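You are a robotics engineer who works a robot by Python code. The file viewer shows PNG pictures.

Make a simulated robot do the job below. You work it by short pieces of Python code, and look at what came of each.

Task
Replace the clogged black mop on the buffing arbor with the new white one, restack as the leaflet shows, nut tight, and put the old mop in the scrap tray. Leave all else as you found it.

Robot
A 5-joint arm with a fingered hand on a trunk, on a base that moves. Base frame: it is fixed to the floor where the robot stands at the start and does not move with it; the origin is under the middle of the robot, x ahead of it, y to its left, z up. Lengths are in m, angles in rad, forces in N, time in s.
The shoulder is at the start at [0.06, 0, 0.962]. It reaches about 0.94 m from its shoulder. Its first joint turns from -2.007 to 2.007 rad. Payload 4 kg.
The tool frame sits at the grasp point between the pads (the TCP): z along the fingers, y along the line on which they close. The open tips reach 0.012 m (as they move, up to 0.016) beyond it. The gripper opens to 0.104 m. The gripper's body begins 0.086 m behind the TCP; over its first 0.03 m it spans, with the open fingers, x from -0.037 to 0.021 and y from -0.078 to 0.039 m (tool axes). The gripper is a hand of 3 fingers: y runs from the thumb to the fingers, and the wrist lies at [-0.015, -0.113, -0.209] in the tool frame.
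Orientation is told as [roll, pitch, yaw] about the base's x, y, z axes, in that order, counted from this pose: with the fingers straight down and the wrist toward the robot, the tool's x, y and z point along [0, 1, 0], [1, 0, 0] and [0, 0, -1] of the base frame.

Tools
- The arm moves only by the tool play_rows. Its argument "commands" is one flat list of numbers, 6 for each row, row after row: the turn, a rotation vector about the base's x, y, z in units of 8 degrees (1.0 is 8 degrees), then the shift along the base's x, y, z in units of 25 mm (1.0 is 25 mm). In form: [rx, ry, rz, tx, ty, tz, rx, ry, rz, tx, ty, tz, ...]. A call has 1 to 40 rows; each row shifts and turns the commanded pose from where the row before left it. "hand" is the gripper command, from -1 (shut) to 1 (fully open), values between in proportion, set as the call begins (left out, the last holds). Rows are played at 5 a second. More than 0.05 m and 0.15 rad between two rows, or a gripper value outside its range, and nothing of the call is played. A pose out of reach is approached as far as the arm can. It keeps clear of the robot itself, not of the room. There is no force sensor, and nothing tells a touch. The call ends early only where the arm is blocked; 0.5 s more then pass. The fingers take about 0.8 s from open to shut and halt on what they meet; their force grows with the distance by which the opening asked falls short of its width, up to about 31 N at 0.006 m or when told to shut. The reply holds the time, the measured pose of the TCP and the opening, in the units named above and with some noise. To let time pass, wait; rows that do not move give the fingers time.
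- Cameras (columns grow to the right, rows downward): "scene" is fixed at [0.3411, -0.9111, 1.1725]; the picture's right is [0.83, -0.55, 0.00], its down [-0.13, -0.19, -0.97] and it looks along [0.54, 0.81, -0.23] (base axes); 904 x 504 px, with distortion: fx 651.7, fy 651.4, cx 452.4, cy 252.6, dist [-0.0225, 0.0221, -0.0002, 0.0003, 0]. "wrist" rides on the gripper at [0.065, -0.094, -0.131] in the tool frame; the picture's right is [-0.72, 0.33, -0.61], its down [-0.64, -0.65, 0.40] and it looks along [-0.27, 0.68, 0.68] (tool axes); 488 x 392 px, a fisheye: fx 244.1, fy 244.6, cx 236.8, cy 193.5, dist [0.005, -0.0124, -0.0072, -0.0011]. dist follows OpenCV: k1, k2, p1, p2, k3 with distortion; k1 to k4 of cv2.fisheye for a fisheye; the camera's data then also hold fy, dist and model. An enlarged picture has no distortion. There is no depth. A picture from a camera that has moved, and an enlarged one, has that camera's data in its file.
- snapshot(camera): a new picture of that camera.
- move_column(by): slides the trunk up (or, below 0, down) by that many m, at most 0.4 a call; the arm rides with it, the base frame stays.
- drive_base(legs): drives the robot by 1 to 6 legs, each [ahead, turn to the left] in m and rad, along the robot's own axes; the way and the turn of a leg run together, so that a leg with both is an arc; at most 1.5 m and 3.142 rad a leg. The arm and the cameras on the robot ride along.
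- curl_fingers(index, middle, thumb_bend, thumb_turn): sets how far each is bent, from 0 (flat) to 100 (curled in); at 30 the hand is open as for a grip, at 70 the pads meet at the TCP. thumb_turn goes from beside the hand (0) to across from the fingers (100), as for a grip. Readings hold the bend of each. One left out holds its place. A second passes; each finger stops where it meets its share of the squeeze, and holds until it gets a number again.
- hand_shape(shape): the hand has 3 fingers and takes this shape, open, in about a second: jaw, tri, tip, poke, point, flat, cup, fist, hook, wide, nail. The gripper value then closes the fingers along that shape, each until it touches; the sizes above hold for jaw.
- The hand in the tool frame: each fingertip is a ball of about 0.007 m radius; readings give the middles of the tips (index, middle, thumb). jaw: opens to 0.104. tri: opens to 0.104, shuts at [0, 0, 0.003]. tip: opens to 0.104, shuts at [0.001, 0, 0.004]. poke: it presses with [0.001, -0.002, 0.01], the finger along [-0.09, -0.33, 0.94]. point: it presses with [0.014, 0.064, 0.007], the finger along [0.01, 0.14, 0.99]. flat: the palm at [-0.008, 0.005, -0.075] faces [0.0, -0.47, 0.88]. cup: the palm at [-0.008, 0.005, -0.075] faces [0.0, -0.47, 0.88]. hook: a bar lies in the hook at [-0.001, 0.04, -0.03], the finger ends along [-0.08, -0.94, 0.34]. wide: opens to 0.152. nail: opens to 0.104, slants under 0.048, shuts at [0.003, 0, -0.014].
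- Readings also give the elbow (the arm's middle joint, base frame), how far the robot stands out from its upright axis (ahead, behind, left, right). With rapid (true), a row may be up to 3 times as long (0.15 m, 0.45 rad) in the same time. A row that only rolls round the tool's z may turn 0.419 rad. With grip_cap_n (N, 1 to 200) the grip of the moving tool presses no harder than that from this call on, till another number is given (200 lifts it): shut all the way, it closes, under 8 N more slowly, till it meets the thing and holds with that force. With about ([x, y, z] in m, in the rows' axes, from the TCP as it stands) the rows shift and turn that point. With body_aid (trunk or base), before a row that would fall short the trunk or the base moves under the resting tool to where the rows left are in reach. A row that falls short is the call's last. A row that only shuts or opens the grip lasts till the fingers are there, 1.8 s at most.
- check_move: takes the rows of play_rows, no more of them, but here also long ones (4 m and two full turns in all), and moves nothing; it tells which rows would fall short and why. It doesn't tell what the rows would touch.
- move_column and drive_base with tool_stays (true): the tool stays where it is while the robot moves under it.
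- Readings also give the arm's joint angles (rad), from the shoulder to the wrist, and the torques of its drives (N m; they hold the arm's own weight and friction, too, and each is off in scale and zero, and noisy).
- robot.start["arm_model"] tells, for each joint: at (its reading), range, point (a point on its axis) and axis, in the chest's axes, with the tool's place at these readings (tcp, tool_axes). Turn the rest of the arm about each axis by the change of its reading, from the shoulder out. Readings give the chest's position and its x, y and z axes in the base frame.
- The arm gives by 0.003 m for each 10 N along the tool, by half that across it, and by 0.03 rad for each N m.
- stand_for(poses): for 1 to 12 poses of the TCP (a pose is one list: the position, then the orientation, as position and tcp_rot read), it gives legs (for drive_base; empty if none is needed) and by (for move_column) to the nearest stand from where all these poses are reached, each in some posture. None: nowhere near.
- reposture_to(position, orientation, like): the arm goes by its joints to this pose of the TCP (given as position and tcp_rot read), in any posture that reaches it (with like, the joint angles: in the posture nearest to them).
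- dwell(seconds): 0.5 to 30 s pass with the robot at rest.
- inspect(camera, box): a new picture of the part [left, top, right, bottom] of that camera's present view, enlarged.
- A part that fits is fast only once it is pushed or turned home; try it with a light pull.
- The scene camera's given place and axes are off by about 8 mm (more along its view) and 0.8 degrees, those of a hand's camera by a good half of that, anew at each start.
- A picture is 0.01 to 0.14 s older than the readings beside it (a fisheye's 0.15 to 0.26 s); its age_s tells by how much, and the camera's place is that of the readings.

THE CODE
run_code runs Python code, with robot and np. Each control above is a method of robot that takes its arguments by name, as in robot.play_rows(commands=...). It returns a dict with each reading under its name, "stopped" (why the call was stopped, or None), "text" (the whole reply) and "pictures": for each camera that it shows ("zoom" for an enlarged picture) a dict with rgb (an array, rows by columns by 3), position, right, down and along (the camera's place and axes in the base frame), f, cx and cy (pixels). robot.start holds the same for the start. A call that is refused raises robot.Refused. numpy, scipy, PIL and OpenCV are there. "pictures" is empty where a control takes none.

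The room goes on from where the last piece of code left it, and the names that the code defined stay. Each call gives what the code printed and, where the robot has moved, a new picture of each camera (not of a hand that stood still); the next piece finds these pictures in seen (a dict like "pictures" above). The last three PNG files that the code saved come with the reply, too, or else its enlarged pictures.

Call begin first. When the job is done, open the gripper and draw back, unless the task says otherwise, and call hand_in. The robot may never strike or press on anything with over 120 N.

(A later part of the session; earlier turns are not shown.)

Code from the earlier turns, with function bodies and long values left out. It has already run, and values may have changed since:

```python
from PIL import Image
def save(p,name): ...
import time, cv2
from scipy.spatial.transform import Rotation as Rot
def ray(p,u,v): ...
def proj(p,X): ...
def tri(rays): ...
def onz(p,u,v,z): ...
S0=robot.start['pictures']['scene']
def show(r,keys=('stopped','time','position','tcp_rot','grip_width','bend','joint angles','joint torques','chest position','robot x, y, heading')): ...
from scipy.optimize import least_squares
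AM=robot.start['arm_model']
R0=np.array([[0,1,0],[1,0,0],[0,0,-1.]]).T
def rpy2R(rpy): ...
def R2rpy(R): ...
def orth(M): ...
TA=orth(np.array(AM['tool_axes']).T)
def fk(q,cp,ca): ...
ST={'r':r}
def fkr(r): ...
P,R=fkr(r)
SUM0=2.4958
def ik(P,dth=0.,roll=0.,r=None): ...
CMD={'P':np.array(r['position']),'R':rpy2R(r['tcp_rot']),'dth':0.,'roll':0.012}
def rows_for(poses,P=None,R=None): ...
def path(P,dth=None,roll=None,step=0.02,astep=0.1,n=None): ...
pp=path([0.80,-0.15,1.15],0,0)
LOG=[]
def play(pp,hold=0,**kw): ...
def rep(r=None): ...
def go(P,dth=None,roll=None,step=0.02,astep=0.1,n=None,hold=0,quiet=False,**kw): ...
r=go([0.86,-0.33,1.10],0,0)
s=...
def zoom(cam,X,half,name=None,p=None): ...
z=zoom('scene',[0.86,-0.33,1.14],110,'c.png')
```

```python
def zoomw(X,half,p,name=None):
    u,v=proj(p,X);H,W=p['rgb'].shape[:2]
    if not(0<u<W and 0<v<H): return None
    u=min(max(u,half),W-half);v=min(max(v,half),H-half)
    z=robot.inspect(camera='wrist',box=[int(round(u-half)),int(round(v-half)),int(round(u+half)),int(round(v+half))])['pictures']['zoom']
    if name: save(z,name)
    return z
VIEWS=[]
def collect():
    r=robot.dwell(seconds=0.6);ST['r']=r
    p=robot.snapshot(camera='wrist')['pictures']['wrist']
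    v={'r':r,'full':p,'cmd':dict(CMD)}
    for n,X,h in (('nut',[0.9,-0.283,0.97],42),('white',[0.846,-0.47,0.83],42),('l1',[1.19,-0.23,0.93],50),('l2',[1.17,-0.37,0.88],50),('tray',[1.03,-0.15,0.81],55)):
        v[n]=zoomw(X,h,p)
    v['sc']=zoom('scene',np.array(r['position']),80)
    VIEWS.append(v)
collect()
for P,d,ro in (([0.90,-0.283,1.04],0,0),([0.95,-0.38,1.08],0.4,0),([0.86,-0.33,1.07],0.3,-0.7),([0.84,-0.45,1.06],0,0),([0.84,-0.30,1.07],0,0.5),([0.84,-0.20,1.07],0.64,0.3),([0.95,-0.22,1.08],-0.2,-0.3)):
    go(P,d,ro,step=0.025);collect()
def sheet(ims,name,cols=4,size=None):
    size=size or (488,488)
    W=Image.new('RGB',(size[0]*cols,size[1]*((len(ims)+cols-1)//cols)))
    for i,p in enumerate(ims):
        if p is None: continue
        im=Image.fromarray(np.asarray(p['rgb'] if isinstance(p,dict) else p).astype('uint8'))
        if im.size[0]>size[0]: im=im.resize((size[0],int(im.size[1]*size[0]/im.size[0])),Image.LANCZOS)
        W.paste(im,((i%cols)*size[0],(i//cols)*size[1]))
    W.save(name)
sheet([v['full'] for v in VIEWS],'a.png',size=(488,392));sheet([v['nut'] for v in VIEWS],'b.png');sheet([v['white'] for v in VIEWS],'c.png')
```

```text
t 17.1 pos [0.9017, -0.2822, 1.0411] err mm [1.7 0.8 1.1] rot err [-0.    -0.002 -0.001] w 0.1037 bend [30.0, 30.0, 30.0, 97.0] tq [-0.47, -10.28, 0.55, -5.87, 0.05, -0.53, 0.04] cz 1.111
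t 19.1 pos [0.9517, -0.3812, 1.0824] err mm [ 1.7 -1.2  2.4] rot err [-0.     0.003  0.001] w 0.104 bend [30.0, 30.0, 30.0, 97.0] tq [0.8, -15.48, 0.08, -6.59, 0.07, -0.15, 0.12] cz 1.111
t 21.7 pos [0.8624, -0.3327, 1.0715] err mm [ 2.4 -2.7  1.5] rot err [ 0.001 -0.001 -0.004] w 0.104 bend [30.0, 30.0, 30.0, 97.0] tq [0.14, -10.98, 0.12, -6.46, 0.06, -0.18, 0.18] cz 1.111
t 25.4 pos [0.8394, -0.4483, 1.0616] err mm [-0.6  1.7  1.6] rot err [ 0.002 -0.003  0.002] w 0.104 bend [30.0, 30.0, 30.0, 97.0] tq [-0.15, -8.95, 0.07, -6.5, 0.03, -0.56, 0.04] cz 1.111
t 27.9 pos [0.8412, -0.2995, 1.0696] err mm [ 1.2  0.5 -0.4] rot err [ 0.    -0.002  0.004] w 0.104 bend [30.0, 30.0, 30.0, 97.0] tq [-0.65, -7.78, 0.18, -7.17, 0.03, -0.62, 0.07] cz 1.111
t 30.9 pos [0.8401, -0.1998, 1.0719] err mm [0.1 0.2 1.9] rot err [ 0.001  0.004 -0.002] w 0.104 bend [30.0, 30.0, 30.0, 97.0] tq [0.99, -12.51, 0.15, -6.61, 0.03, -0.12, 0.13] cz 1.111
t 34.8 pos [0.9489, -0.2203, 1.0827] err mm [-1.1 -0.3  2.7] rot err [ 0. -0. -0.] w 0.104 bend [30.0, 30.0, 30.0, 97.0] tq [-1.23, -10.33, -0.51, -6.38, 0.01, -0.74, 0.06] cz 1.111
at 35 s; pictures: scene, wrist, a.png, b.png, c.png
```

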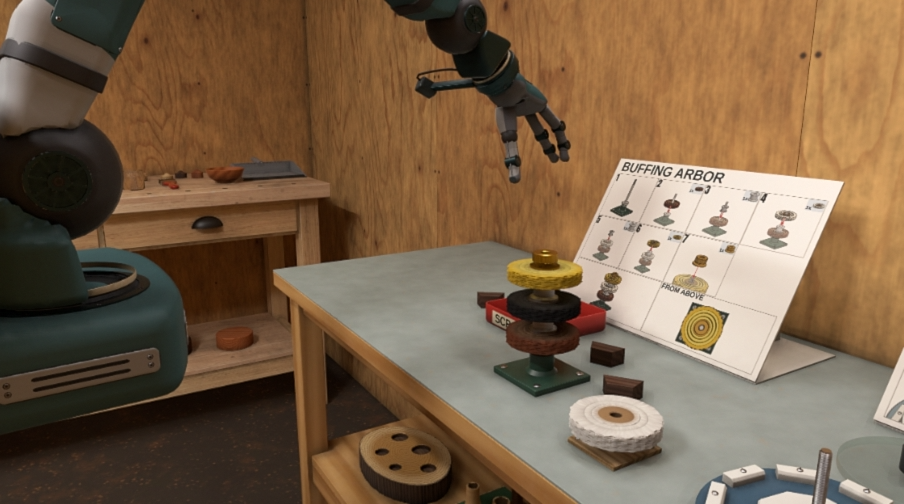

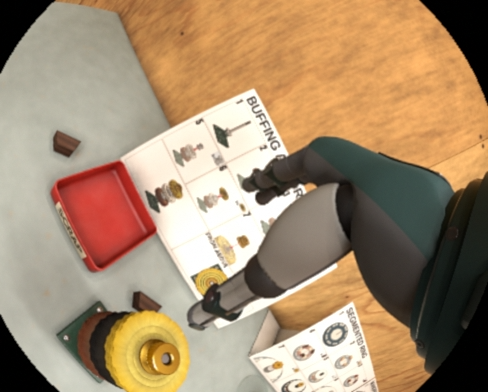

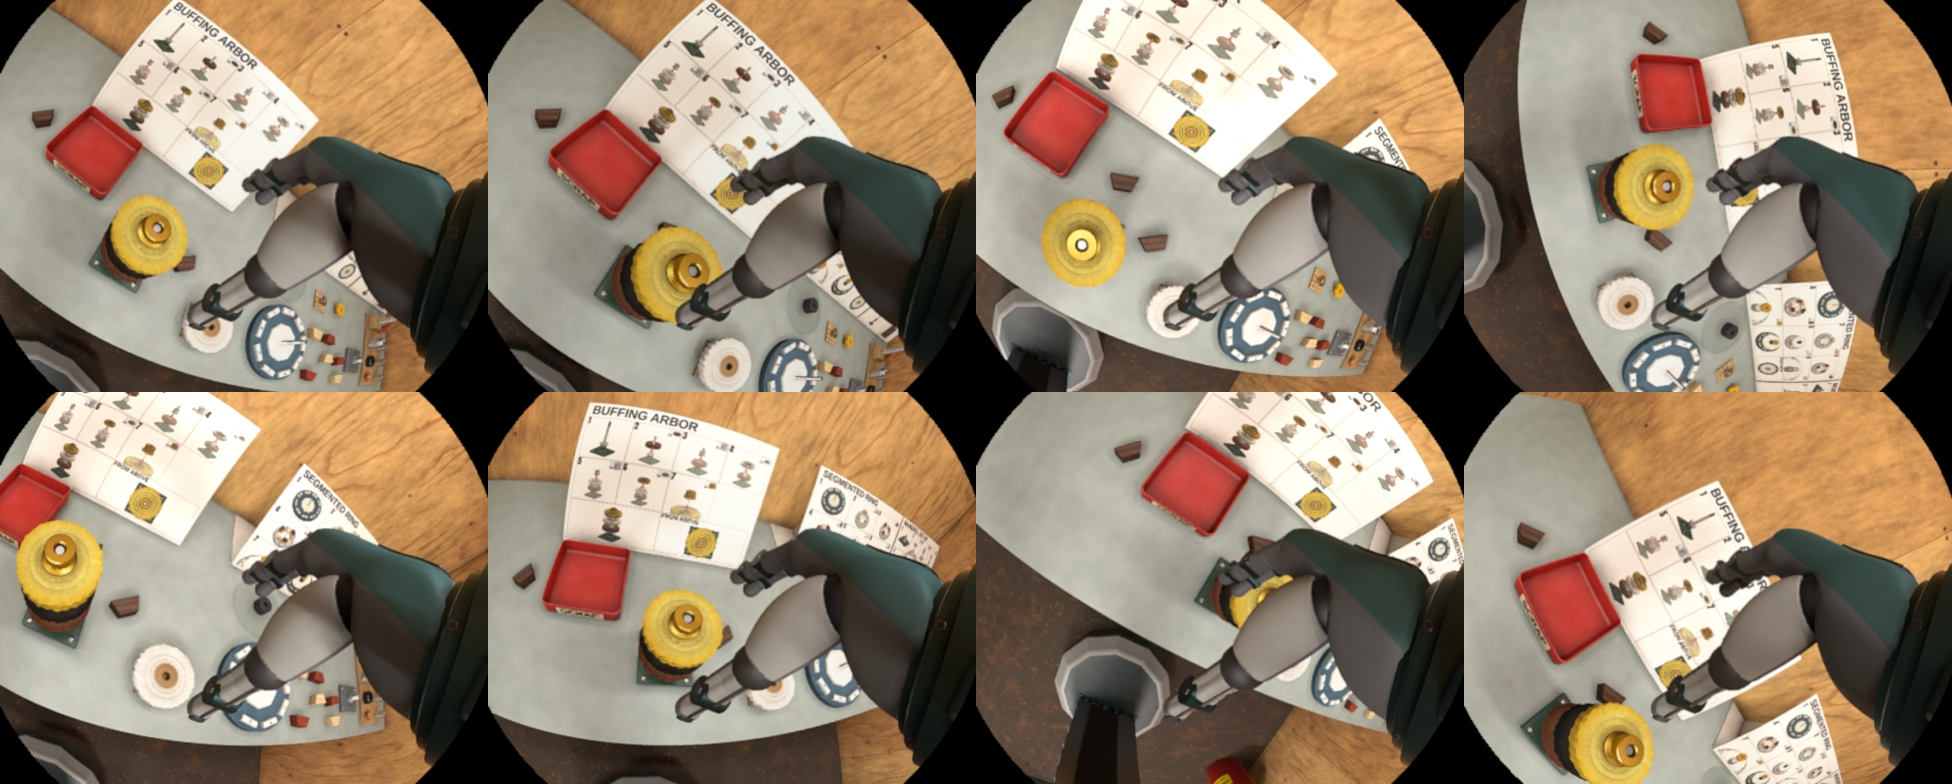

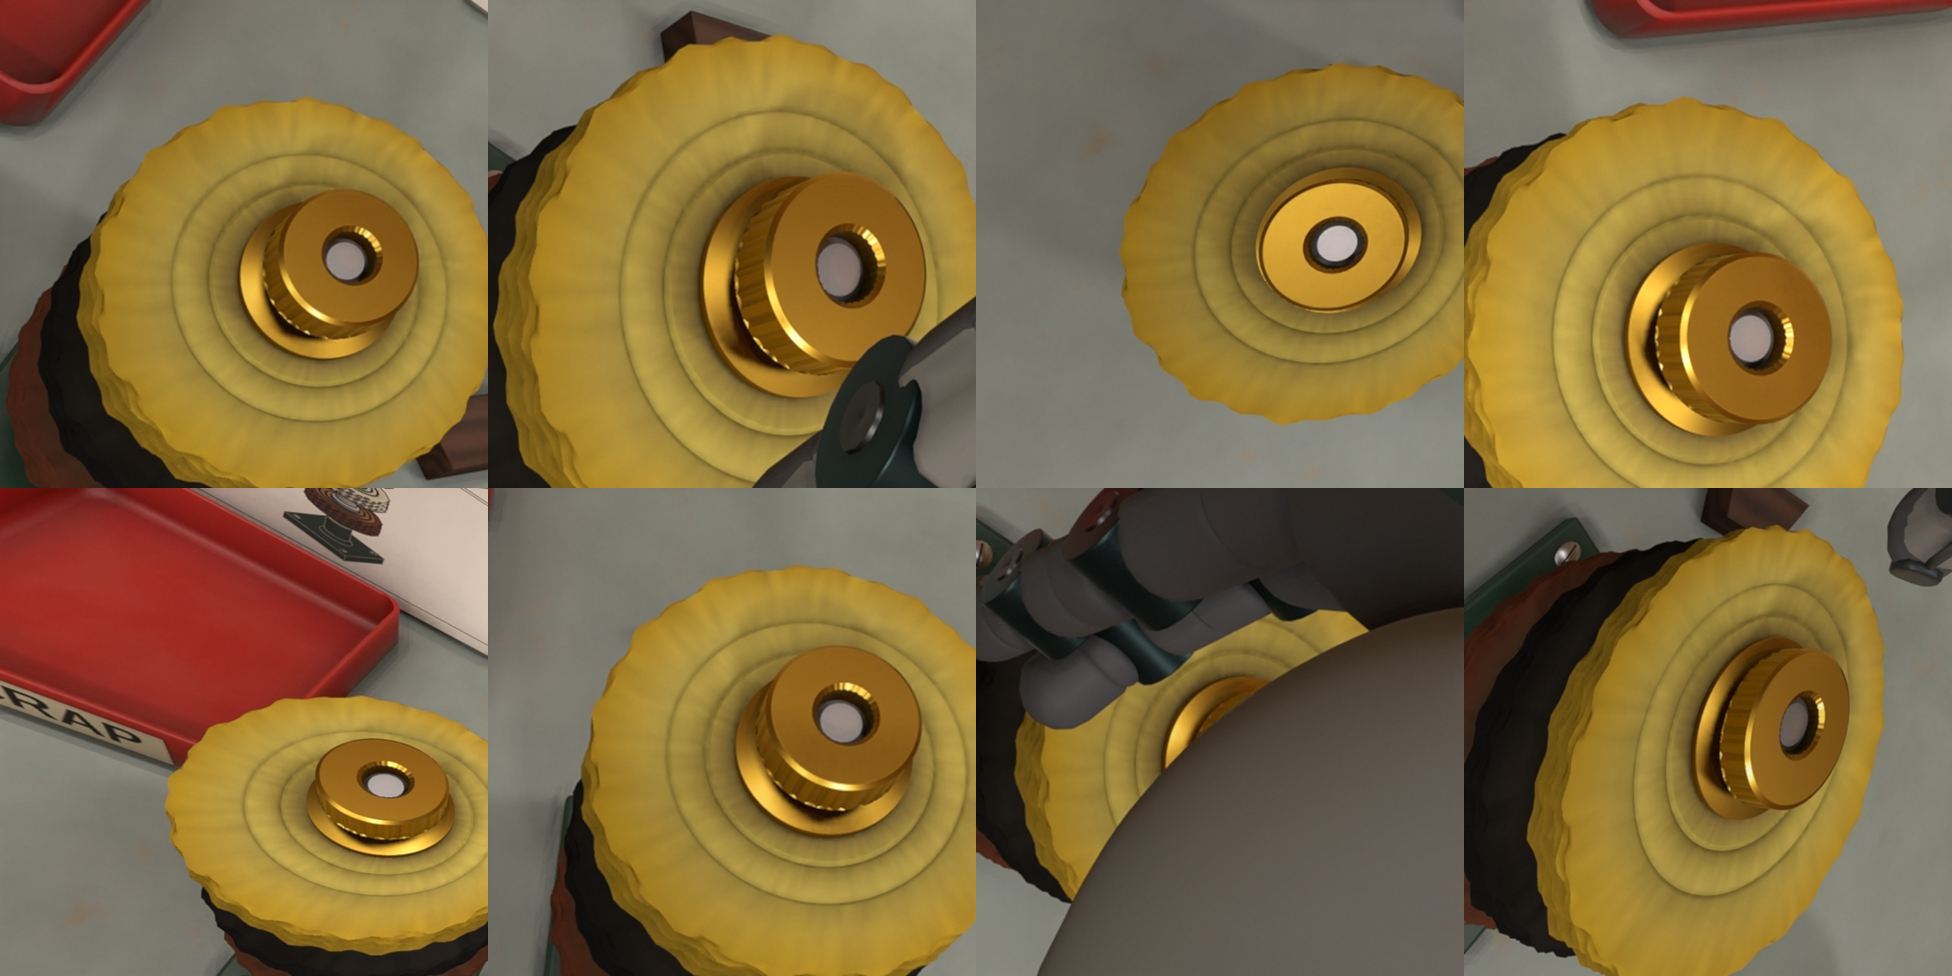

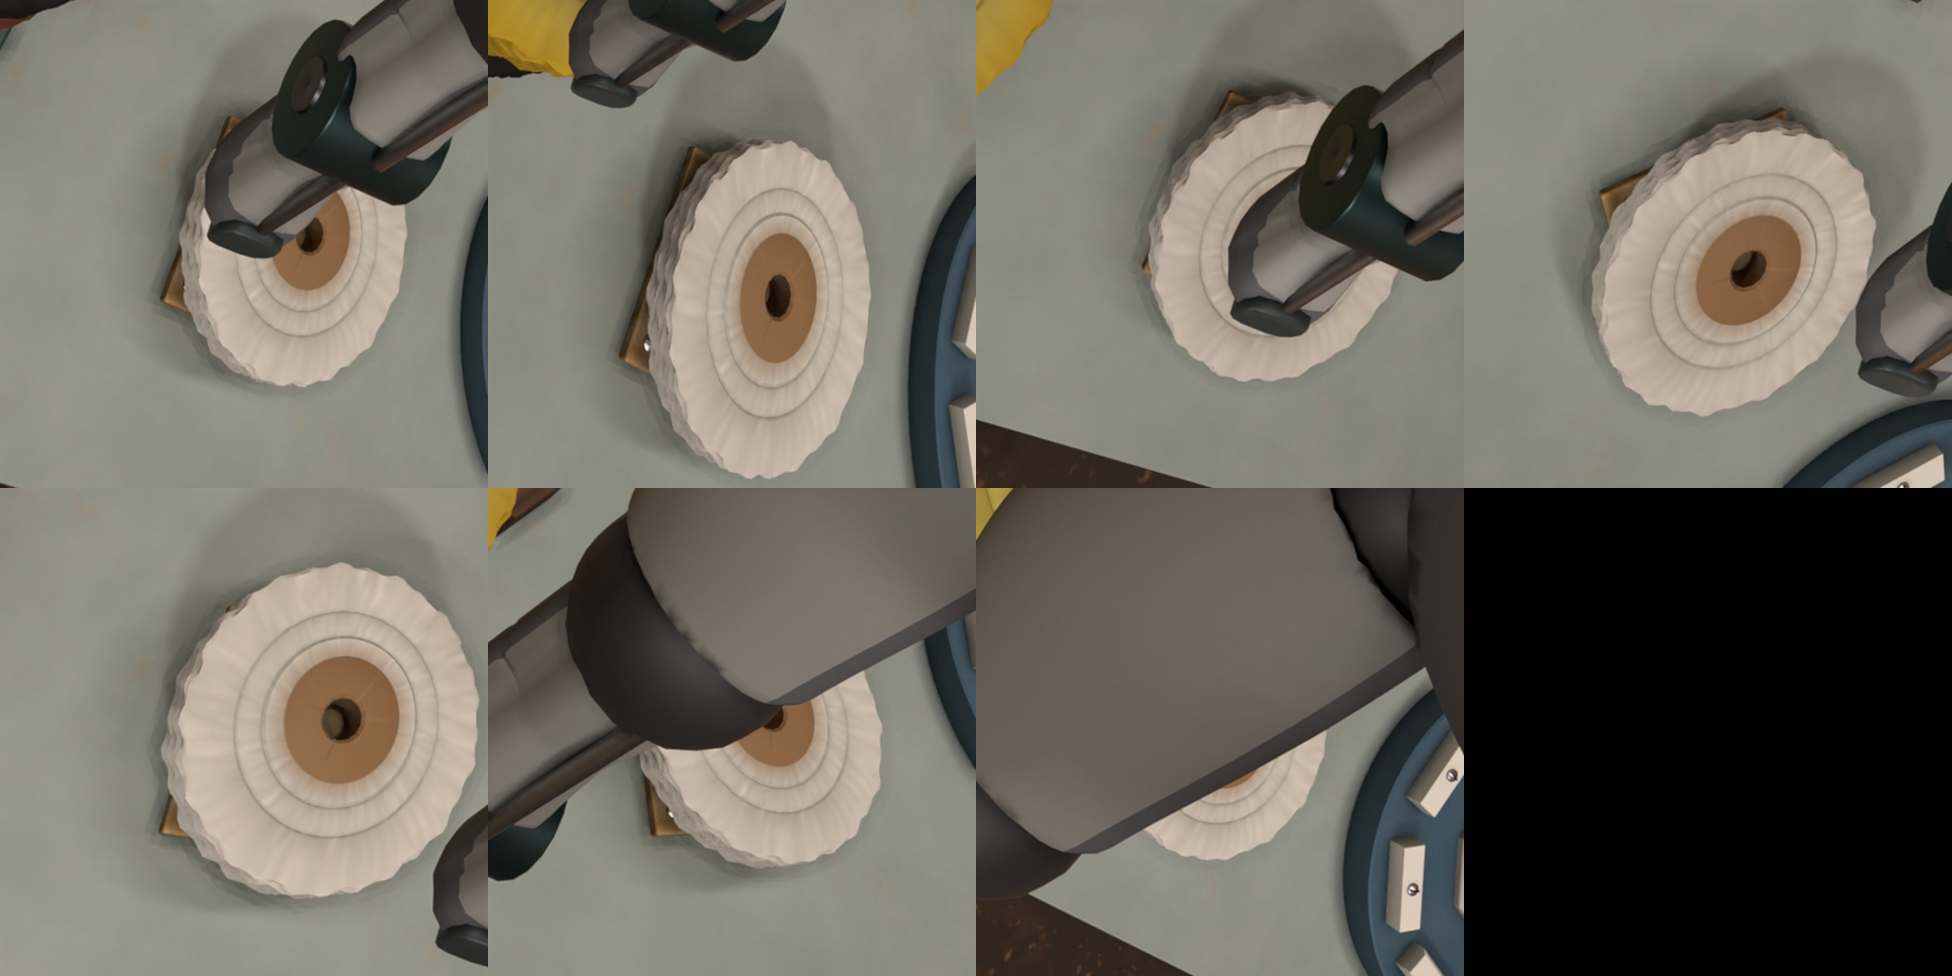

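```python
def camR(p): return orth(np.array([p['right'],p['down'],p['along']]).T)
# nominal mount
for v in VIEWS:
    Rt=rpy2R(v['r']['tcp_rot']);p=v['full']
    print(Rt.T@(p['position']-np.array(v['r']['position'])),Rot.from_matrix(Rt.T@camR(p)).as_rotvec(), np.round((np.array(v['r']['position'])-v['cmd']['P'])*1000,1), np.round((fkr(v['r'])[0]-np.array(v['r']['position']))*1000,1))
nut={0:(353,257),1:(362,267),2:(359,245),3:(297,338),4:(383,292),5:(358,225),7:(337,235)}
sh={0:(345,261),1:(351,269),2:(361,243),3:(286,338),4:(385,297),5:(352,233),7:(331,236)}
wh={1:(290,297),3:(284,269),4:(341,232)}
print(tri([ray(VIEWS[i]['nut'],*uv) for i,uv in nut.items()]))
print(tri([ray(VIEWS[i]['nut'],*uv) for i,uv in sh.items()]))
print(tri([ray(VIEWS[i]['white'],*uv) for i,uv in wh.items()]))
A=tri([ray(S0,756,382),ray(VIEWS[0]['full'],233,212),ray(VIEWS[4]['full'],181,153)]);print(A)
B=tri([ray(S0,843,181),ray(VIEWS[0]['full'],319,122),ray(VIEWS[4]['full'],261,37)]);print(B)
C=tri([ray(S0,621,158),ray(VIEWS[5]['full'],101,11),ray(VIEWS[7]['full'],254,90)]);print(C)
```

```text
[ 0.0654 -0.0933 -0.131 ] [-0.6774  0.835   2.3458] [-0.2  1.2  1. ] [0.4 1.1 0.2]
[ 0.0665 -0.0948 -0.1308] [-0.6801  0.838   2.3455] [2.3 0.5 0.2] [-0.9  1.1 -0.1]
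[ 0.0651 -0.0931 -0.1297] [-0.6782  0.8397  2.345 ] [ 1.4 -1.6  2.7] [ 0.4  0.5 -0.7]
[ 0.066  -0.0935 -0.1307] [-0.676   0.8353  2.3474] [ 2.5 -2.6  1.3] [-0.5  1.7 -0.3]
[ 0.0652 -0.0933 -0.1299] [-0.6806  0.8361  2.347 ] [-0.5  1.6  1.5] [1.  1.3 0.5]
[ 0.0647 -0.0921 -0.1318] [-0.6761  0.834   2.3432] [ 1.2  0.9 -0.4] [2.2 1.2 1.7]
[ 0.065  -0.0927 -0.1301] [-0.6788  0.8398  2.3462] [0.4 0.1 1.7] [ 0.5  0.5 -0.6]
[ 0.0646 -0.0936 -0.1299] [-0.6769  0.8347  2.3477] [-1.2 -0.2  2.6] [0.7 1.  0.3]
(array([ 0.9002, -0.3016,  0.9764]), [np.float64(8.515193138464207e-05), np.float64(0.0005135562458435726), np.float64(0.0004584818641894625), np.float64(0.0009885368896085107), np.float64(0.0001693805909567725), np.float64(0.001421562732815947), np.float64(0.00019516250697375323)])
(array([ 0.9002, -0.3016,  0.9727]), [np.float64(0.00042228580209917744), np.float64(0.0007277255757219296), np.float64(0.0004305475476686097), np.float64(0.0006634638593499134), np.float64(0.0006141031610631308), np.float64(0.0013233795060746492), np.float64(0.0006402866369863945)])
(array([ 0.8415, -0.4904,  0.8351]), [np.float64(0.00025496683436726617), np.float64(0.0003035466746189131), np.float64(0.00022798680541151754)])
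(array([ 1.1076, -0.4762,  0.8176]), [np.float64(0.004911650817633909), np.float64(0.0021791509505490543), np.float64(0.004549314490649087)])
(array([ 1.2432, -0.482 ,  1.0695]), [np.float64(0.000834526243810194), np.float64(0.002052815757192609), np.float64(0.002746208084456299)])
(array([ 1.2624, -0.0783,  1.0694]), [np.float64(0.000811606342863259), np.float64(0.0017335474524342962), np.float64(0.00103708997776854)])
at 35 s; pictures: none, as the robot has not moved
```

```python
def projN(p,X):
    X=np.asarray(X,float)-np.array(p['position']);c=X@np.array([p['right'],p['down'],p['along']]).T
    return np.stack([p['cx']+p['f']*c[...,0]/c[...,2],p['cy']+p['f']*c[...,1]/c[...,2]],-1),c[...,2]
O=C[0];e1=B[0]-O;e1/=np.linalg.norm(e1);e2=A[0]-B[0];e2-=e1*(e2@e1);e2/=np.linalg.norm(e2)
res=0.0005
gx,gy=np.meshgrid(np.arange(-0.01,0.42,res),np.arange(-0.01,0.31,res))
G=O+gx[...,None]*e1+gy[...,None]*e2
def rect(p):
    uv,d=projN(p,G);g=cv2.cvtColor(np.asarray(p['rgb']).astype('uint8'),cv2.COLOR_RGB2GRAY)
    im=cv2.remap(g,uv[...,0].astype('f4'),uv[...,1].astype('f4'),cv2.INTER_LINEAR)
    m=(uv[...,0]>3)&(uv[...,0]<g.shape[1]-4)&(uv[...,1]>3)&(uv[...,1]<g.shape[0]-4)&(d>0)
    return im,m
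SL=robot.inspect(camera='scene',box=[570,150,850,390])['pictures']['zoom']
ref,mref=rect(SL)
pts=cv2.goodFeaturesToTrack(ref,150,0.05,25,mask=(mref&(gx>0.01)&(gx<0.39)&(gy>0.01)&(gy<0.27)).astype('uint8'))[:,0].astype(int)
obs=[]  # (pic, cam, viewidx, ptid, u, v)
hw=22;sr=50
for j,(x,y) in enumerate(pts):
    if min(x,y)<hw or x>=ref.shape[1]-hw or y>=ref.shape[0]-hw: continue
    obs.append((SL,'s',-1,j,*projN(SL,G[y,x])[0]))
for i,v in enumerate(VIEWS):
    for k in('l1','l2','tray'):
        p=v[k]
        if p is None: continue
        im,m=rect(p);cand=[]
        for j,(x,y) in enumerate(pts):
            if min(x,y)<hw or x>=ref.shape[1]-hw or y>=ref.shape[0]-hw: continue
            T=ref[y-hw:y+hw+1,x-hw:x+hw+1];x0=max(0,x-hw-sr);y0=max(0,y-hw-sr)
            Sx=im[y0:y+hw+sr+1,x0:x+hw+sr+1]
            c=cv2.matchTemplate(Sx,T,cv2.TM_CCOEFF_NORMED);_,mx,_,(a,b)=cv2.minMaxLoc(c)
            X,Y=x0+a+hw,y0+b+hw
            if mx>0.85 and m[Y-hw:Y+hw+1,X-hw:X+hw+1].all(): cand.append((j,X,Y,X-x,Y-y))
        if len(cand)>3:
            d=np.array([c[3:] for c in cand]);md=np.median(d,0)
            cand=[c for c in cand if np.linalg.norm(np.array(c[3:])-md)<8]
            for j,X,Y,_,_ in cand: obs.append((p,'w',i,j,*projN(p,G[Y,X])[0]))
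            print(i,k,len(cand),md)
sheet([np.stack([ref]*3,-1)]+[np.stack([rect(VIEWS[i]['l1'])[0]]*3,-1) for i in(0,5)],'a.png',cols=3,size=(640,480))
SN=zoom('scene',[0.9,-0.2833,0.94],76,'b.png');SW=zoom('scene',[0.846,-0.47,0.83],76,'c.png')
```

```text
0 l1 49 [  3. -11.]
0 l2 30 [  2. -10.]
0 tray 7 [  6.5 -11. ]
1 l1 33 [-1. -9.]
1 l2 20 [-2. -8.]
2 l1 43 [ 13.5 -24.5]
2 l2 28 [  7. -23.]
2 tray 6 [ 16. -26.]
3 l1 36 [ 9. -9.]
3 l2 4 [ 8. -8.]
4 l1 70 [ 16. -10.]
4 l2 31 [15. -9.]
4 tray 101 [15. -9.]
5 l1 50 [ 3. -9.]
5 l2 32 [ 2.5 -7. ]
5 tray 8 [ 7. -9.]
6 l1 50 [ -5. -12.]
6 l2 38 [ -6. -12.]
7 l1 21 [-3. -7.]
7 l2 19 [-4. -6.]
at 35 s; pictures: a.png, b.png, c.png
```

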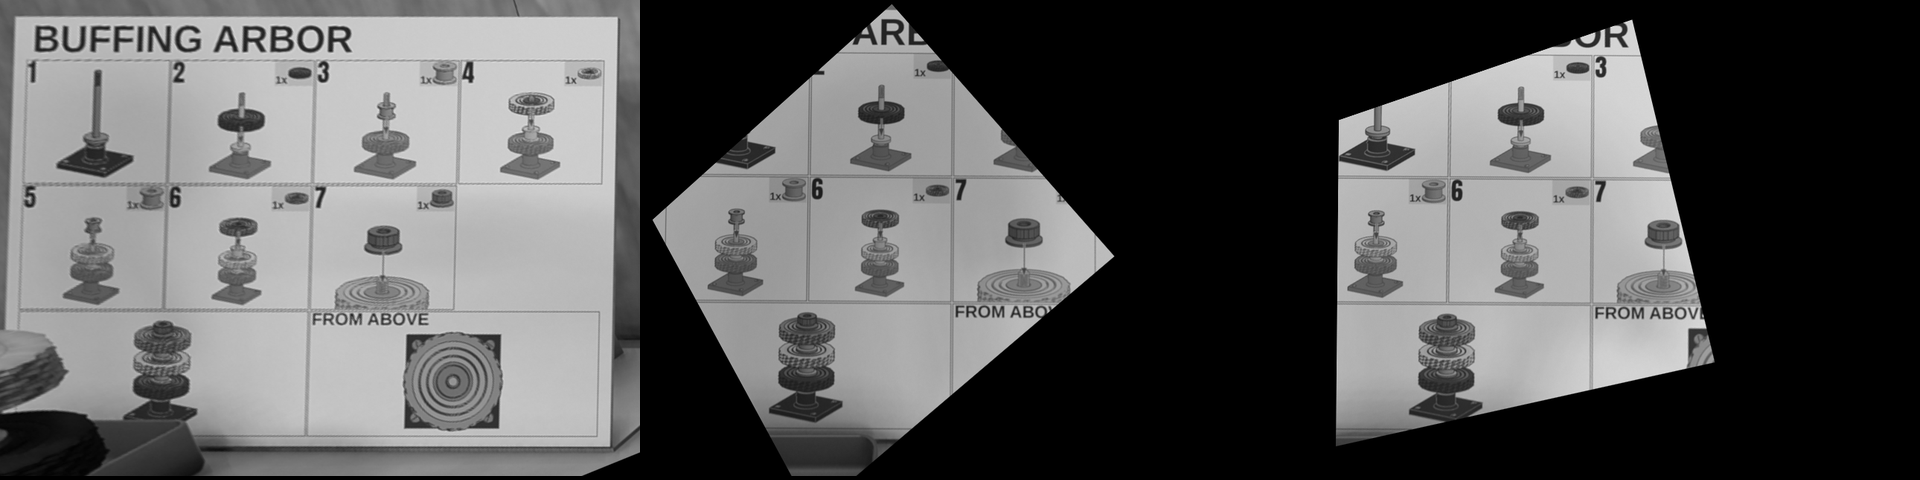

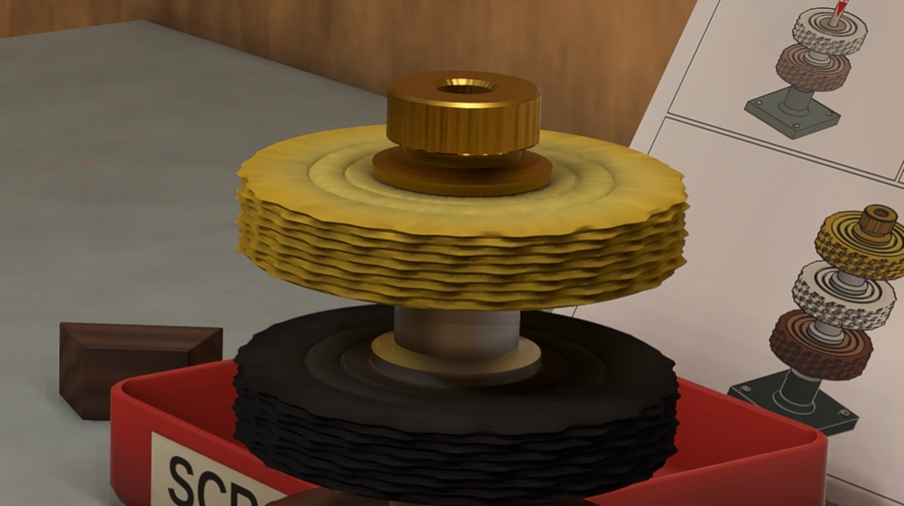

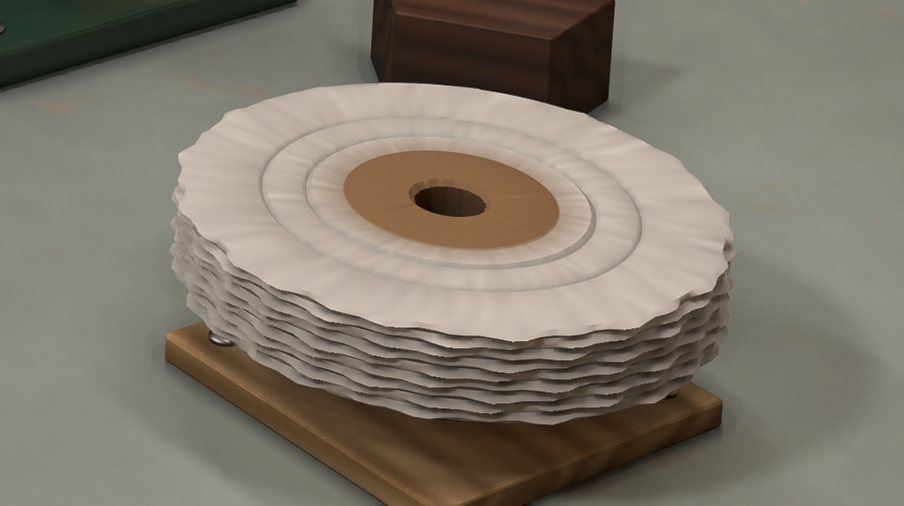

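```python
obs2=list(obs)
for i,uv in nut.items(): obs2.append((VIEWS[i]['nut'],'w',i,1000,*uv))
for i,uv in sh.items(): obs2.append((VIEWS[i]['nut'],'w',i,1002,*uv))
for i,uv in wh.items(): obs2.append((VIEWS[i]['white'],'w',i,1001,*uv))
obs2.append((SN,'s',-1,1000,465,86));obs2.append((SW,'s',-1,1001,449,198))
from collections import Counter
cnt=Counter(o[3] for o in obs2);obs2=[o for o in obs2 if cnt[o[3]]>=3]
ids=sorted(set(o[3] for o in obs2));idx={j:k for k,j in enumerate(ids)}
X0=np.array([tri([ray(o[0],o[4],o[5]) for o in obs2 if o[3]==j])[0] for j in ids])
Rn=np.array([camR(o[0]) for o in obs2]);Pn=np.array([o[0]['position'] for o in obs2]);isw=np.array([o[1]=='w' for o in obs2]);vi=np.array([o[2] for o in obs2]);pi=np.array([idx[o[3]] for o in obs2])
xy=np.array([[(o[4]-o[0]['cx'])/o[0]['f'],(o[5]-o[0]['cy'])/o[0]['f']] for o in obs2]);dirs=np.c_[xy,np.ones(len(xy))];dirs/=np.linalg.norm(dirs,axis=1)[:,None]
wt=np.array([3. if o[3]>=1000 else 1. for o in obs2])
NV=len(VIEWS)
def resid(x,sp=0.0005,sa=0.001):
    cw,cs,dv,X=x[:6],x[6:12],x[12:12+6*NV].reshape(NV,6),x[12+6*NV:].reshape(-1,3)
    c=np.where(isw[:,None],cw+dv[vi],cs)
    Y=np.einsum('nji,nj->ni',Rn,X[pi]-Pn)-c[:,:3]
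    Y=Rot.from_rotvec(c[:,3:]).inv().apply(Y);Y/=np.linalg.norm(Y,axis=1)[:,None]
    return np.r_[(((Y-dirs)*wt[:,None])/0.0015).ravel(),cw[:3]/0.004,cw[3:]/0.008,cs[:3]/0.008,cs[3:]/0.014,(dv[:,:3]/sp).ravel(),(dv[:,3:]/sa).ravel()]
s=least_squares(resid,np.r_[np.zeros(12+6*NV),X0.ravel()],loss='soft_l1',x_scale=0.001)
x=s.x;print('cw',x[:6],'cs',x[6:12]);print(x[12:12+6*NV].reshape(NV,6)*1000);print(np.sqrt(np.mean(s.fun[:3*len(obs2)]**2)))
Xs=x[12+6*NV:].reshape(-1,3);print(Xs[-3:])
cov=np.linalg.inv(s.jac.T@s.jac);print(np.sqrt(np.diag(cov))[:12],np.sqrt(np.diag(cov))[-9:])
CAL={'w':x[:6].copy(),'s':x[6:12].copy()}
def fix(p,cam=None):
    cam=cam or ('s' if np.linalg.norm(np.array(p['position'])-S0['position'])<1e-3 else 'w')
    c=CAL[cam];R=camR(p);q=dict(p);q['position']=np.array(p['position'])+R@c[:3];R=R@Rot.from_rotvec(c[3:]).as_matrix()
    q['right'],q['down'],q['along']=R.T;return q
def circ(im,p,Cn,rad,col=(0,255,0),ax=None):
    t=np.linspace(0,2*np.pi,49);ax=np.eye(3) if ax is None else ax
    pts=np.array([proj(p,np.array(Cn)+rad*(np.cos(a)*ax[:,0]+np.sin(a)*ax[:,1])) for a in t])
    cv2.polylines(im,[np.round(pts*16).astype('int32')],False,col,1,cv2.LINE_AA,4)
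def ball(im,p,X,rad=0.007,col=(0,255,255)):
    d=np.array(X)-p['position'];d/=np.linalg.norm(d);a=np.cross(d,[0.1,0.2,1]);a/=np.linalg.norm(a);circ(im,p,X,rad,col,np.array([a,np.cross(d,a),d]).T)
def tips(r): return np.array(r['position'])+np.array(r['fingertips'])@rpy2R(r['tcp_rot']).T
def img(p): return np.ascontiguousarray(np.asarray(p['rgb']).astype('uint8')).copy()
ims=[]
for v in VIEWS[:6]:
    im=img(v['sc']);p=fix(v['sc'])
    for T in tips(v['r']): ball(im,p,T)
    ims.append(im)
sheet(ims,'a.png',cols=2,size=(904,506))
```

```text
cw [-0.0029  0.0005 -0.0005  0.0032  0.0062 -0.0026] cs [ 0.0055  0.004  -0.0218 -0.0013  0.0012  0.0011]
[[-0.0603  0.05   -0.059  -0.7373  0.358   0.2572]
 [ 0.5583  0.5781  0.622  -0.6315 -0.583  -1.0772]
 [ 0.0126  0.1598  0.1489 -0.8247  0.1815  0.1462]
 [-0.1365 -0.0186  0.1677  0.3197  0.2778 -0.0799]
 [ 0.0891 -0.3348 -0.2001  0.2644 -2.1323 -0.717 ]
 [-0.7662 -0.0456 -0.1365  0.5409  0.3285  1.4882]
 [ 0.0371 -0.0688 -0.0489  0.1533 -0.1182  0.1245]
 [ 0.0645 -0.1707 -0.327   0.7969  0.5894  0.0094]]
0.22571251491585353
[[ 0.8996 -0.3005  0.9762]
 [ 0.8417 -0.4882  0.838 ]
 [ 0.8997 -0.3006  0.9723]]
[0.0006 0.0007 0.0009 0.0014 0.0012 0.0016 0.002  0.0023 0.0034 0.0022 0.0021 0.0023] [0.0007 0.0006 0.001  0.0009 0.001  0.0014 0.0007 0.0006 0.001 ]
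at 35 s; pictures: a.png
```

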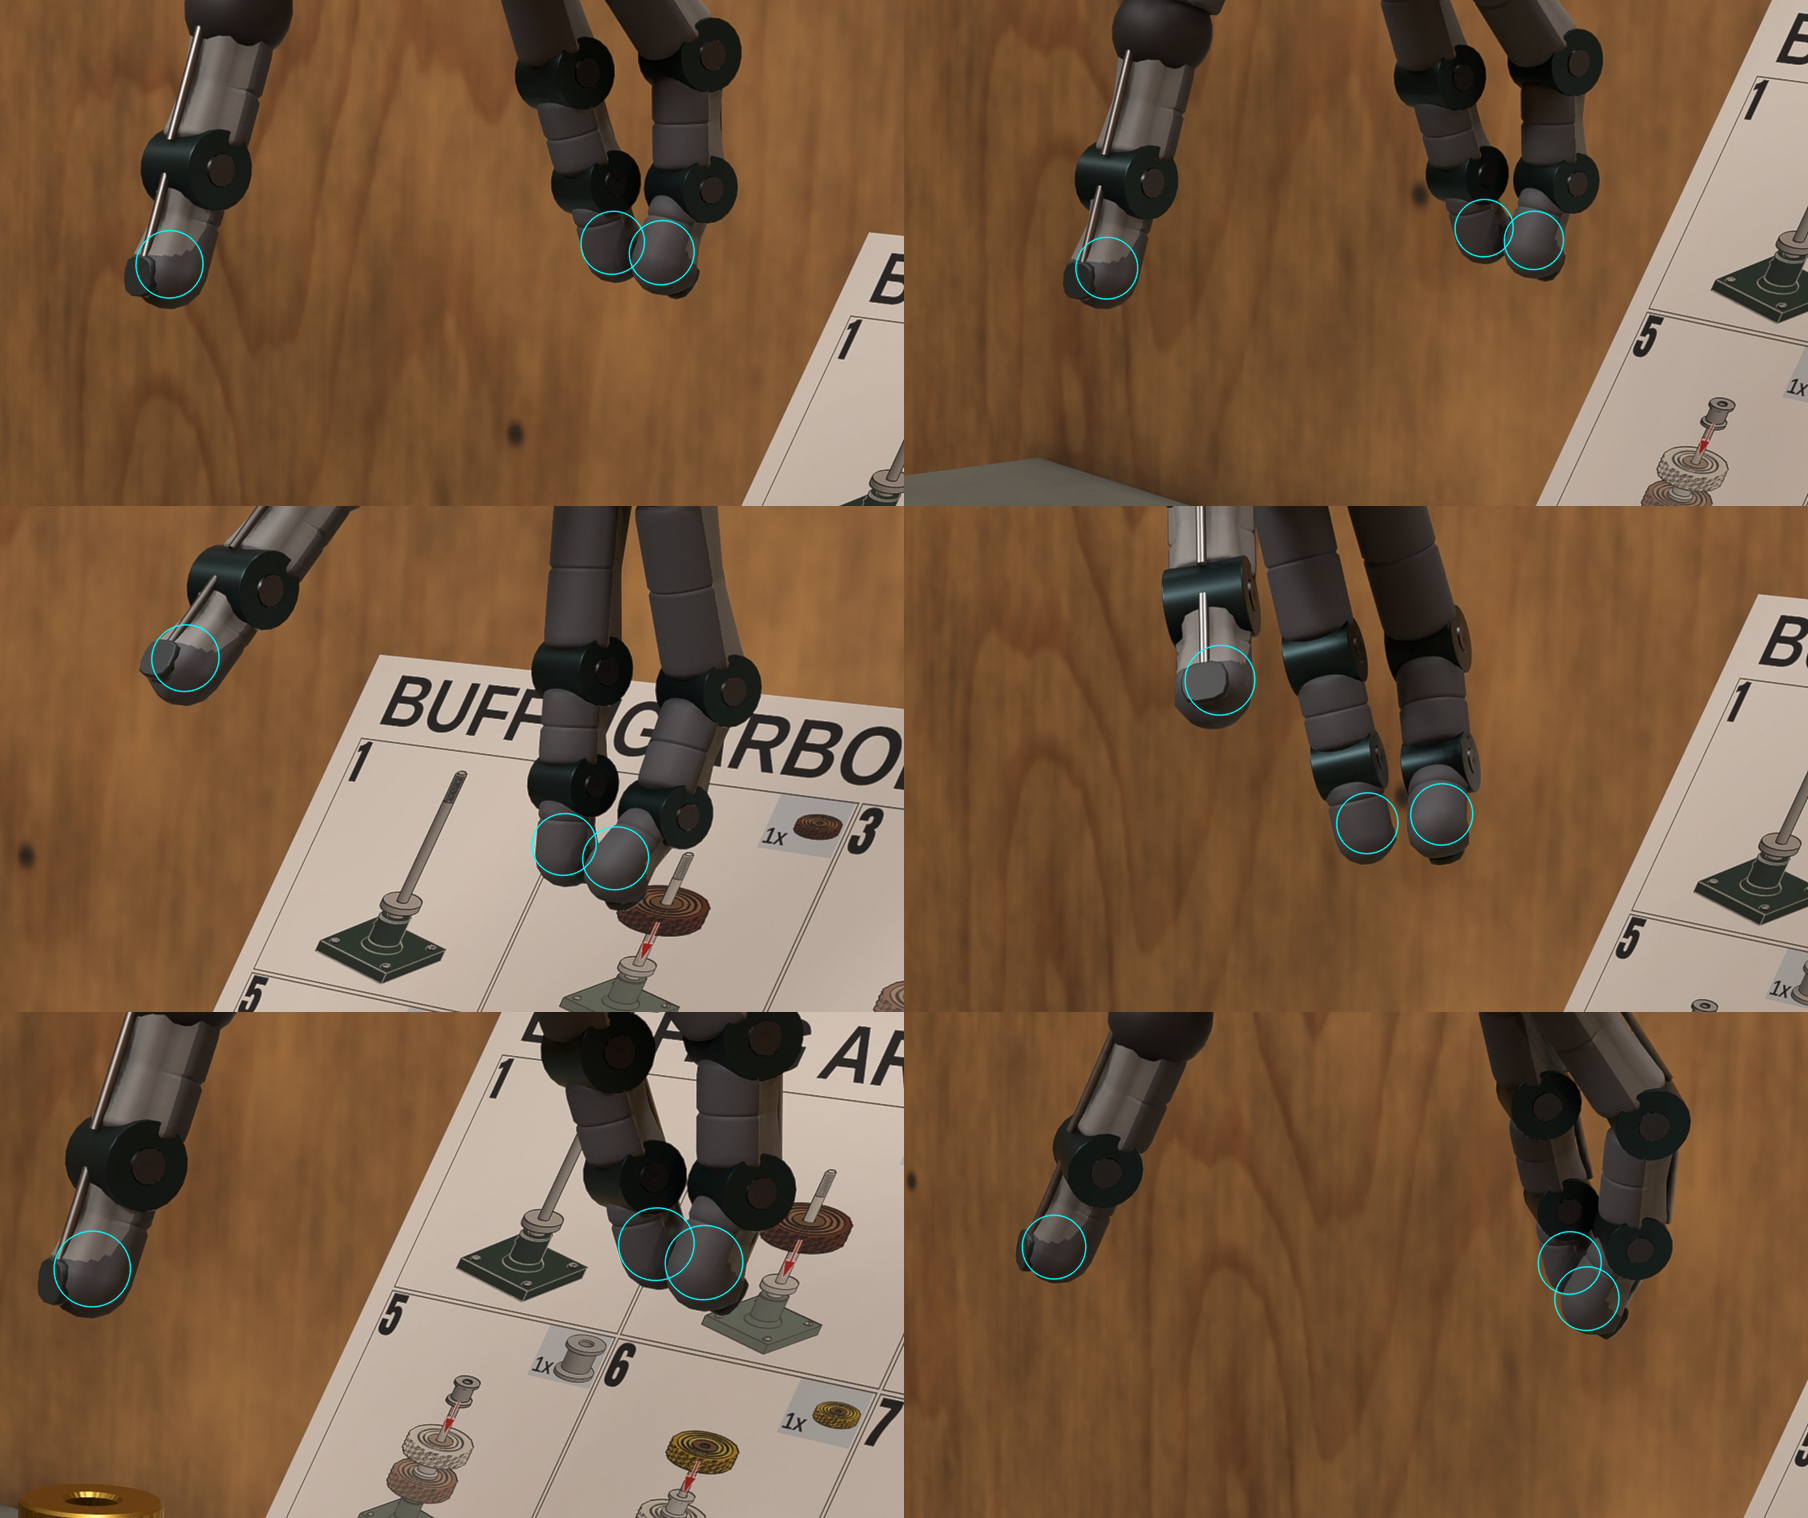

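```python
AX=np.array([0.8996,-0.3005])
def side(p,u,v,ax=AX):
    # point on vertical plane through axis facing the camera -> (lateral, z)
    p=fix(p);o,d=ray(p,u,v);n=np.r_[ax-o[:2],0];n/=np.linalg.norm(n)
    X=o+d*((np.r_[ax,0]-o)@n)/(d@n);return np.array([(X[:2]-ax)@np.array([n[1],-n[0]]),X[2]])
for n,uv in dict(nutL=(388,88),nutR=(541,92),knL=(387,135),knR=(540,138),flL=(372,162),flLb=(372,171),flR=(552,167),yL=(237,182),yR=(688,190),yLb=(238,248),yRb=(687,260),spL=(395,330),spR=(519,335),sfL=(370,348),sfR=(542,352),sfRb=(542,362),bL=(234,365),bR=(678,378),bRb=(678,445),holeL=(436,86),holeR=(494,87)).items():
    print(n,side(SN,*uv))
WH=np.array([0.8417,-0.4882])
for n,uv in dict(L=(178,175),R=(733,232),Lb=(171,265),Rb=(725,330),hL=(409,195),hR=(489,201),h2L=(414,199),h2R=(486,204)).items(): print(n,side(SW,*uv,ax=WH))
SA=robot.inspect(camera='scene',box=[465,235,645,405])['pictures']['zoom']
for n,uv in dict(brL=(305,282),brR=(525,292),brLb=(305,316),s1L=(375,275),s1Lb=(375,279)).items(): print(n,side(SA,*uv))
# bench height from base-plate bottom corner and tray
print(tri([ray(fix(SA),393,480),ray(fix(VIEWS[0]['full']),137,293)]))
ims=[]
for p in (SN,VIEWS[0]['nut'],VIEWS[2]['nut'],VIEWS[5]['nut']):
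    im=img(p);q=fix(p)
    for z,rad in ((0.976,0.016),(0.9565,0.019),(0.956,0.048)): circ(im,q,[*AX,z],rad)
    ims.append(im)
Image.fromarray(ims[0]).save('a.png');sheet(ims[1:],'b.png',cols=3)
```

```text
nutL [-0.017   0.9752]
nutR [0.0167 0.9754]
knL [-0.017   0.9643]
knR [0.0169 0.9648]
flL [-0.0201  0.958 ]
flLb [-0.0201  0.9559]
flR [0.0198 0.9583]
yL [-0.0503  0.9522]
yR [0.0498 0.9541]
yLb [-0.0498  0.9368]
yRb [0.0503 0.9379]
spL [-0.0139  0.9189]
spR [0.0139 0.9189]
sfL [-0.0195  0.9144]
sfR [0.0191 0.9151]
sfRb [0.0192 0.9128]
bL [-0.0502  0.909 ]
bR [0.0495 0.9104]
bRb [0.0502 0.8946]
holeL [-0.0064  0.976 ]
holeR [0.0064 0.9762]
L [-0.0494  0.836 ]
R [0.05  0.838]
Lb [-0.05    0.8174]
Rb [0.05   0.8184]
hL [-0.0072  0.8376]
hR [0.0071 0.8383]
h2L [-0.0063  0.8369]
h2R [0.0066 0.8377]
brL [-0.0503  0.8644]
brR [0.0497 0.8648]
brLb [-0.05    0.8477]
s1L [-0.0182  0.8695]
s1Lb [-0.0182  0.8675]
(array([ 0.8506, -0.3473,  0.8009]), [np.float64(0.001360130282895971), np.float64(0.0013601302828962405)])
at 35 s; pictures: a.png, b.png
```

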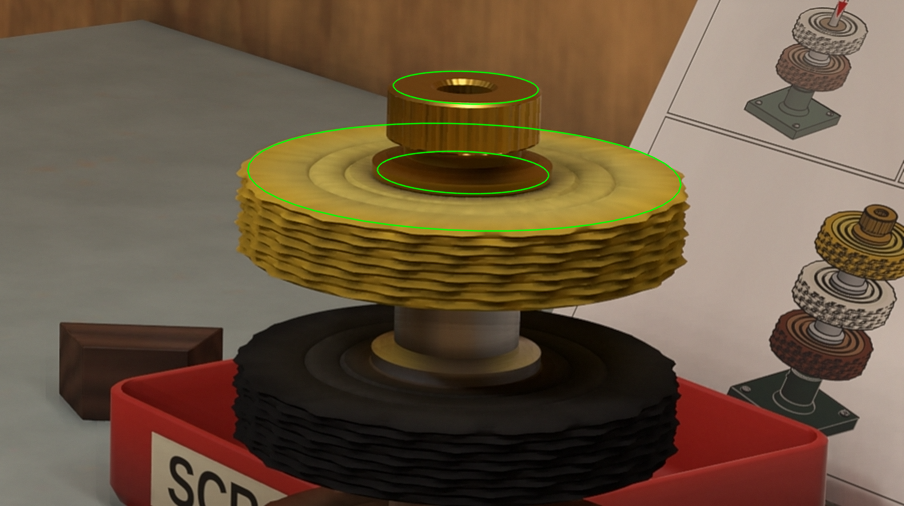

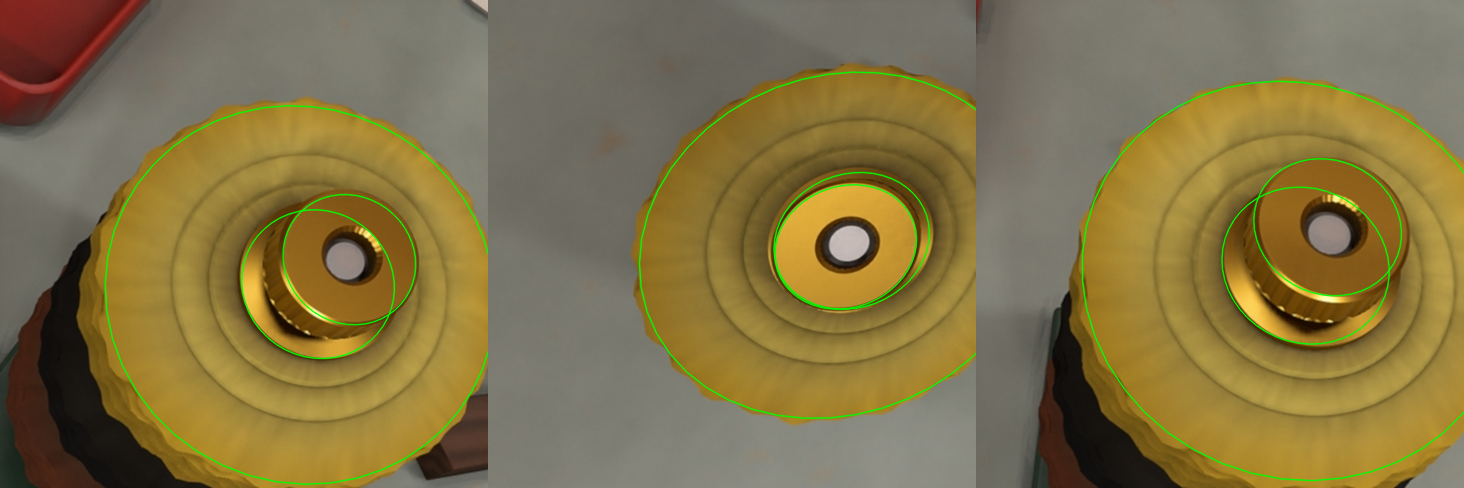

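```python
go([0.85,-0.36,1.10],0,0)
a_t=np.array([0,0.602,0.7985]);h_t=np.array([0,0.7985,-0.602])
FB={}
for b in (0,15,30,45,55,62,70,78,86,93,100):
    r=robot.curl_fingers(index=b,middle=b,thumb_bend=0);FB[b]=np.array(r['fingertips'])
    print(b,r['bend'],r['fingertips'],'depth',FB[b]@a_t,'h',FB[b]@h_t)
    if b in(70,86,100): globals()['Z%d'%b]=zoom('scene',[0.85,-0.36,1.14],90)
robot.curl_fingers(index=10,middle=10)
TB={}
for b in (15,30,45,55,62,70,80,90,100):
    r=robot.curl_fingers(thumb_bend=b);TB[b]=np.array(r['fingertips'])[2]
    print(b,r['bend'],TB[b],'depth',TB[b]@a_t,'h',TB[b]@h_t)
sheet([Z70,Z86,Z100],'a.png',cols=2,size=(904,506))
r=robot.hand_shape(shape='jaw');ST['r']=r
```

```text
t 37.6 pos [0.8496, -0.3587, 1.1009] err mm [-0.4  1.3  0.9] rot err [ 0.004 -0.004 -0.001] w 0.104 bend [30.0, 30.0, 30.0, 97.0] tq [0.25, -8.43, -0.3, -7.48, 0.07, -0.52, 0.12] cz 1.111
0 [14.0, 4.0, 5.0, 97.0] [[0.0103, 0.0792, -0.0077], [-0.0109, 0.1022, -0.0146], [-0.0019, -0.0756, -0.0059]] depth [ 0.0415  0.0499 -0.0502] h [ 0.0679  0.0904 -0.0568]
15 [17.0, 15.0, 5.0, 97.0] [[0.0082, 0.0764, -0.0062], [-0.0111, 0.0848, -0.0016], [-0.0019, -0.0756, -0.0059]] depth [ 0.041   0.0498 -0.0502] h [ 0.0647  0.0687 -0.0568]
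30 [30.0, 30.0, 5.0, 97.0] [[0.0053, 0.0589, 0.0029], [-0.0102, 0.0598, 0.0036], [-0.0019, -0.0756, -0.0059]] depth [ 0.0378  0.0389 -0.0502] h [ 0.0453  0.0456 -0.0568]
45 [44.0, 45.0, 5.0, 97.0] [[0.0059, 0.0411, 0.0038], [-0.0111, 0.0387, 0.0034], [-0.0019, -0.0756, -0.0059]] depth [ 0.0278  0.026  -0.0502] h [ 0.0305  0.0289 -0.0568]
55 [55.0, 55.0, 5.0, 97.0] [[0.0056, 0.0271, 0.0043], [-0.011, 0.0268, 0.0042], [-0.0019, -0.0756, -0.0059]] depth [ 0.0197  0.0195 -0.0502] h [ 0.0191  0.0189 -0.0568]
62 [62.0, 62.0, 5.0, 97.0] [[0.0062, 0.0181, 0.003], [-0.0108, 0.0175, 0.0035], [-0.0019, -0.0756, -0.0059]] depth [ 0.0133  0.0133 -0.0502] h [ 0.0126  0.0119 -0.0568]
70 [70.0, 70.0, 5.0, 97.0] [[0.0051, 0.0068, 0.0037], [-0.011, 0.0068, 0.0041], [-0.0019, -0.0756, -0.0059]] depth [ 0.007   0.0074 -0.0502] h [ 0.0032  0.003  -0.0568]
78 [77.0, 78.0, 5.0, 97.0] [[0.0055, -0.0091, -0.0073], [-0.0095, -0.0075, -0.0119], [-0.0019, -0.0756, -0.0059]] depth [-0.0113 -0.014  -0.0502] h [-0.0029  0.0012 -0.0568]
86 [85.0, 86.0, 4.0, 97.0] [[0.0052, -0.0168, -0.0251], [-0.0103, -0.0137, -0.0297], [-0.0019, -0.0756, -0.0059]] depth [-0.0302 -0.032  -0.0502] h [ 0.0017  0.0069 -0.0568]
93 [93.0, 93.0, 4.0, 97.0] [[0.0045, -0.0143, -0.0444], [-0.0098, -0.0134, -0.0453], [-0.0019, -0.0756, -0.0059]] depth [-0.0441 -0.0442 -0.0502] h [ 0.0153  0.0166 -0.0568]
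100 [99.0, 100.0, 4.0, 97.0] [[0.0044, -0.0063, -0.0562], [-0.0094, -0.0066, -0.0585], [-0.0019, -0.0756, -0.0059]] depth [-0.0487 -0.0507 -0.0502] h [ 0.0288  0.0299 -0.0568]
15 [38.0, 25.0, 17.0, 97.0] [-0.0009 -0.0709 -0.0026] depth -0.044757899999999996 h -0.05504845
30 [15.0, 10.0, 33.0, 98.0] [-0.0006 -0.0588  0.0024] depth -0.033481199999999996 h -0.0483966
45 [11.0, 10.0, 33.0, 100.0] [ 0.0054 -0.0521  0.0018] depth -0.029926900000000003 h -0.04268545
55 [11.0, 10.0, 33.0, 100.0] [ 0.0039 -0.0438  0.0035] depth -0.02357285 h -0.0370813
62 [11.0, 10.0, 33.0, 100.0] [ 0.0032 -0.0351  0.0064] depth -0.016019799999999997 h -0.03188015
70 [11.0, 10.0, 79.0, 100.0] [ 0.004  -0.022   0.0052] depth -0.009091799999999999 h -0.020697399999999998
80 [11.0, 10.0, 87.0, 98.0] [ 0.005  -0.0033  0.0033] depth 0.0006484500000000001 h -0.00462165
90 [11.0, 10.0, 100.0, 81.0] [ 0.0055  0.0198 -0.0118] depth 0.002497300000000001 h 0.022913899999999997
100 [11.0, 10.0, 100.0, 79.0] [ 0.006   0.0262 -0.0158] depth 0.003156099999999998 h 0.030432300000000002
at 62 s; pictures: scene, wrist, a.png
```

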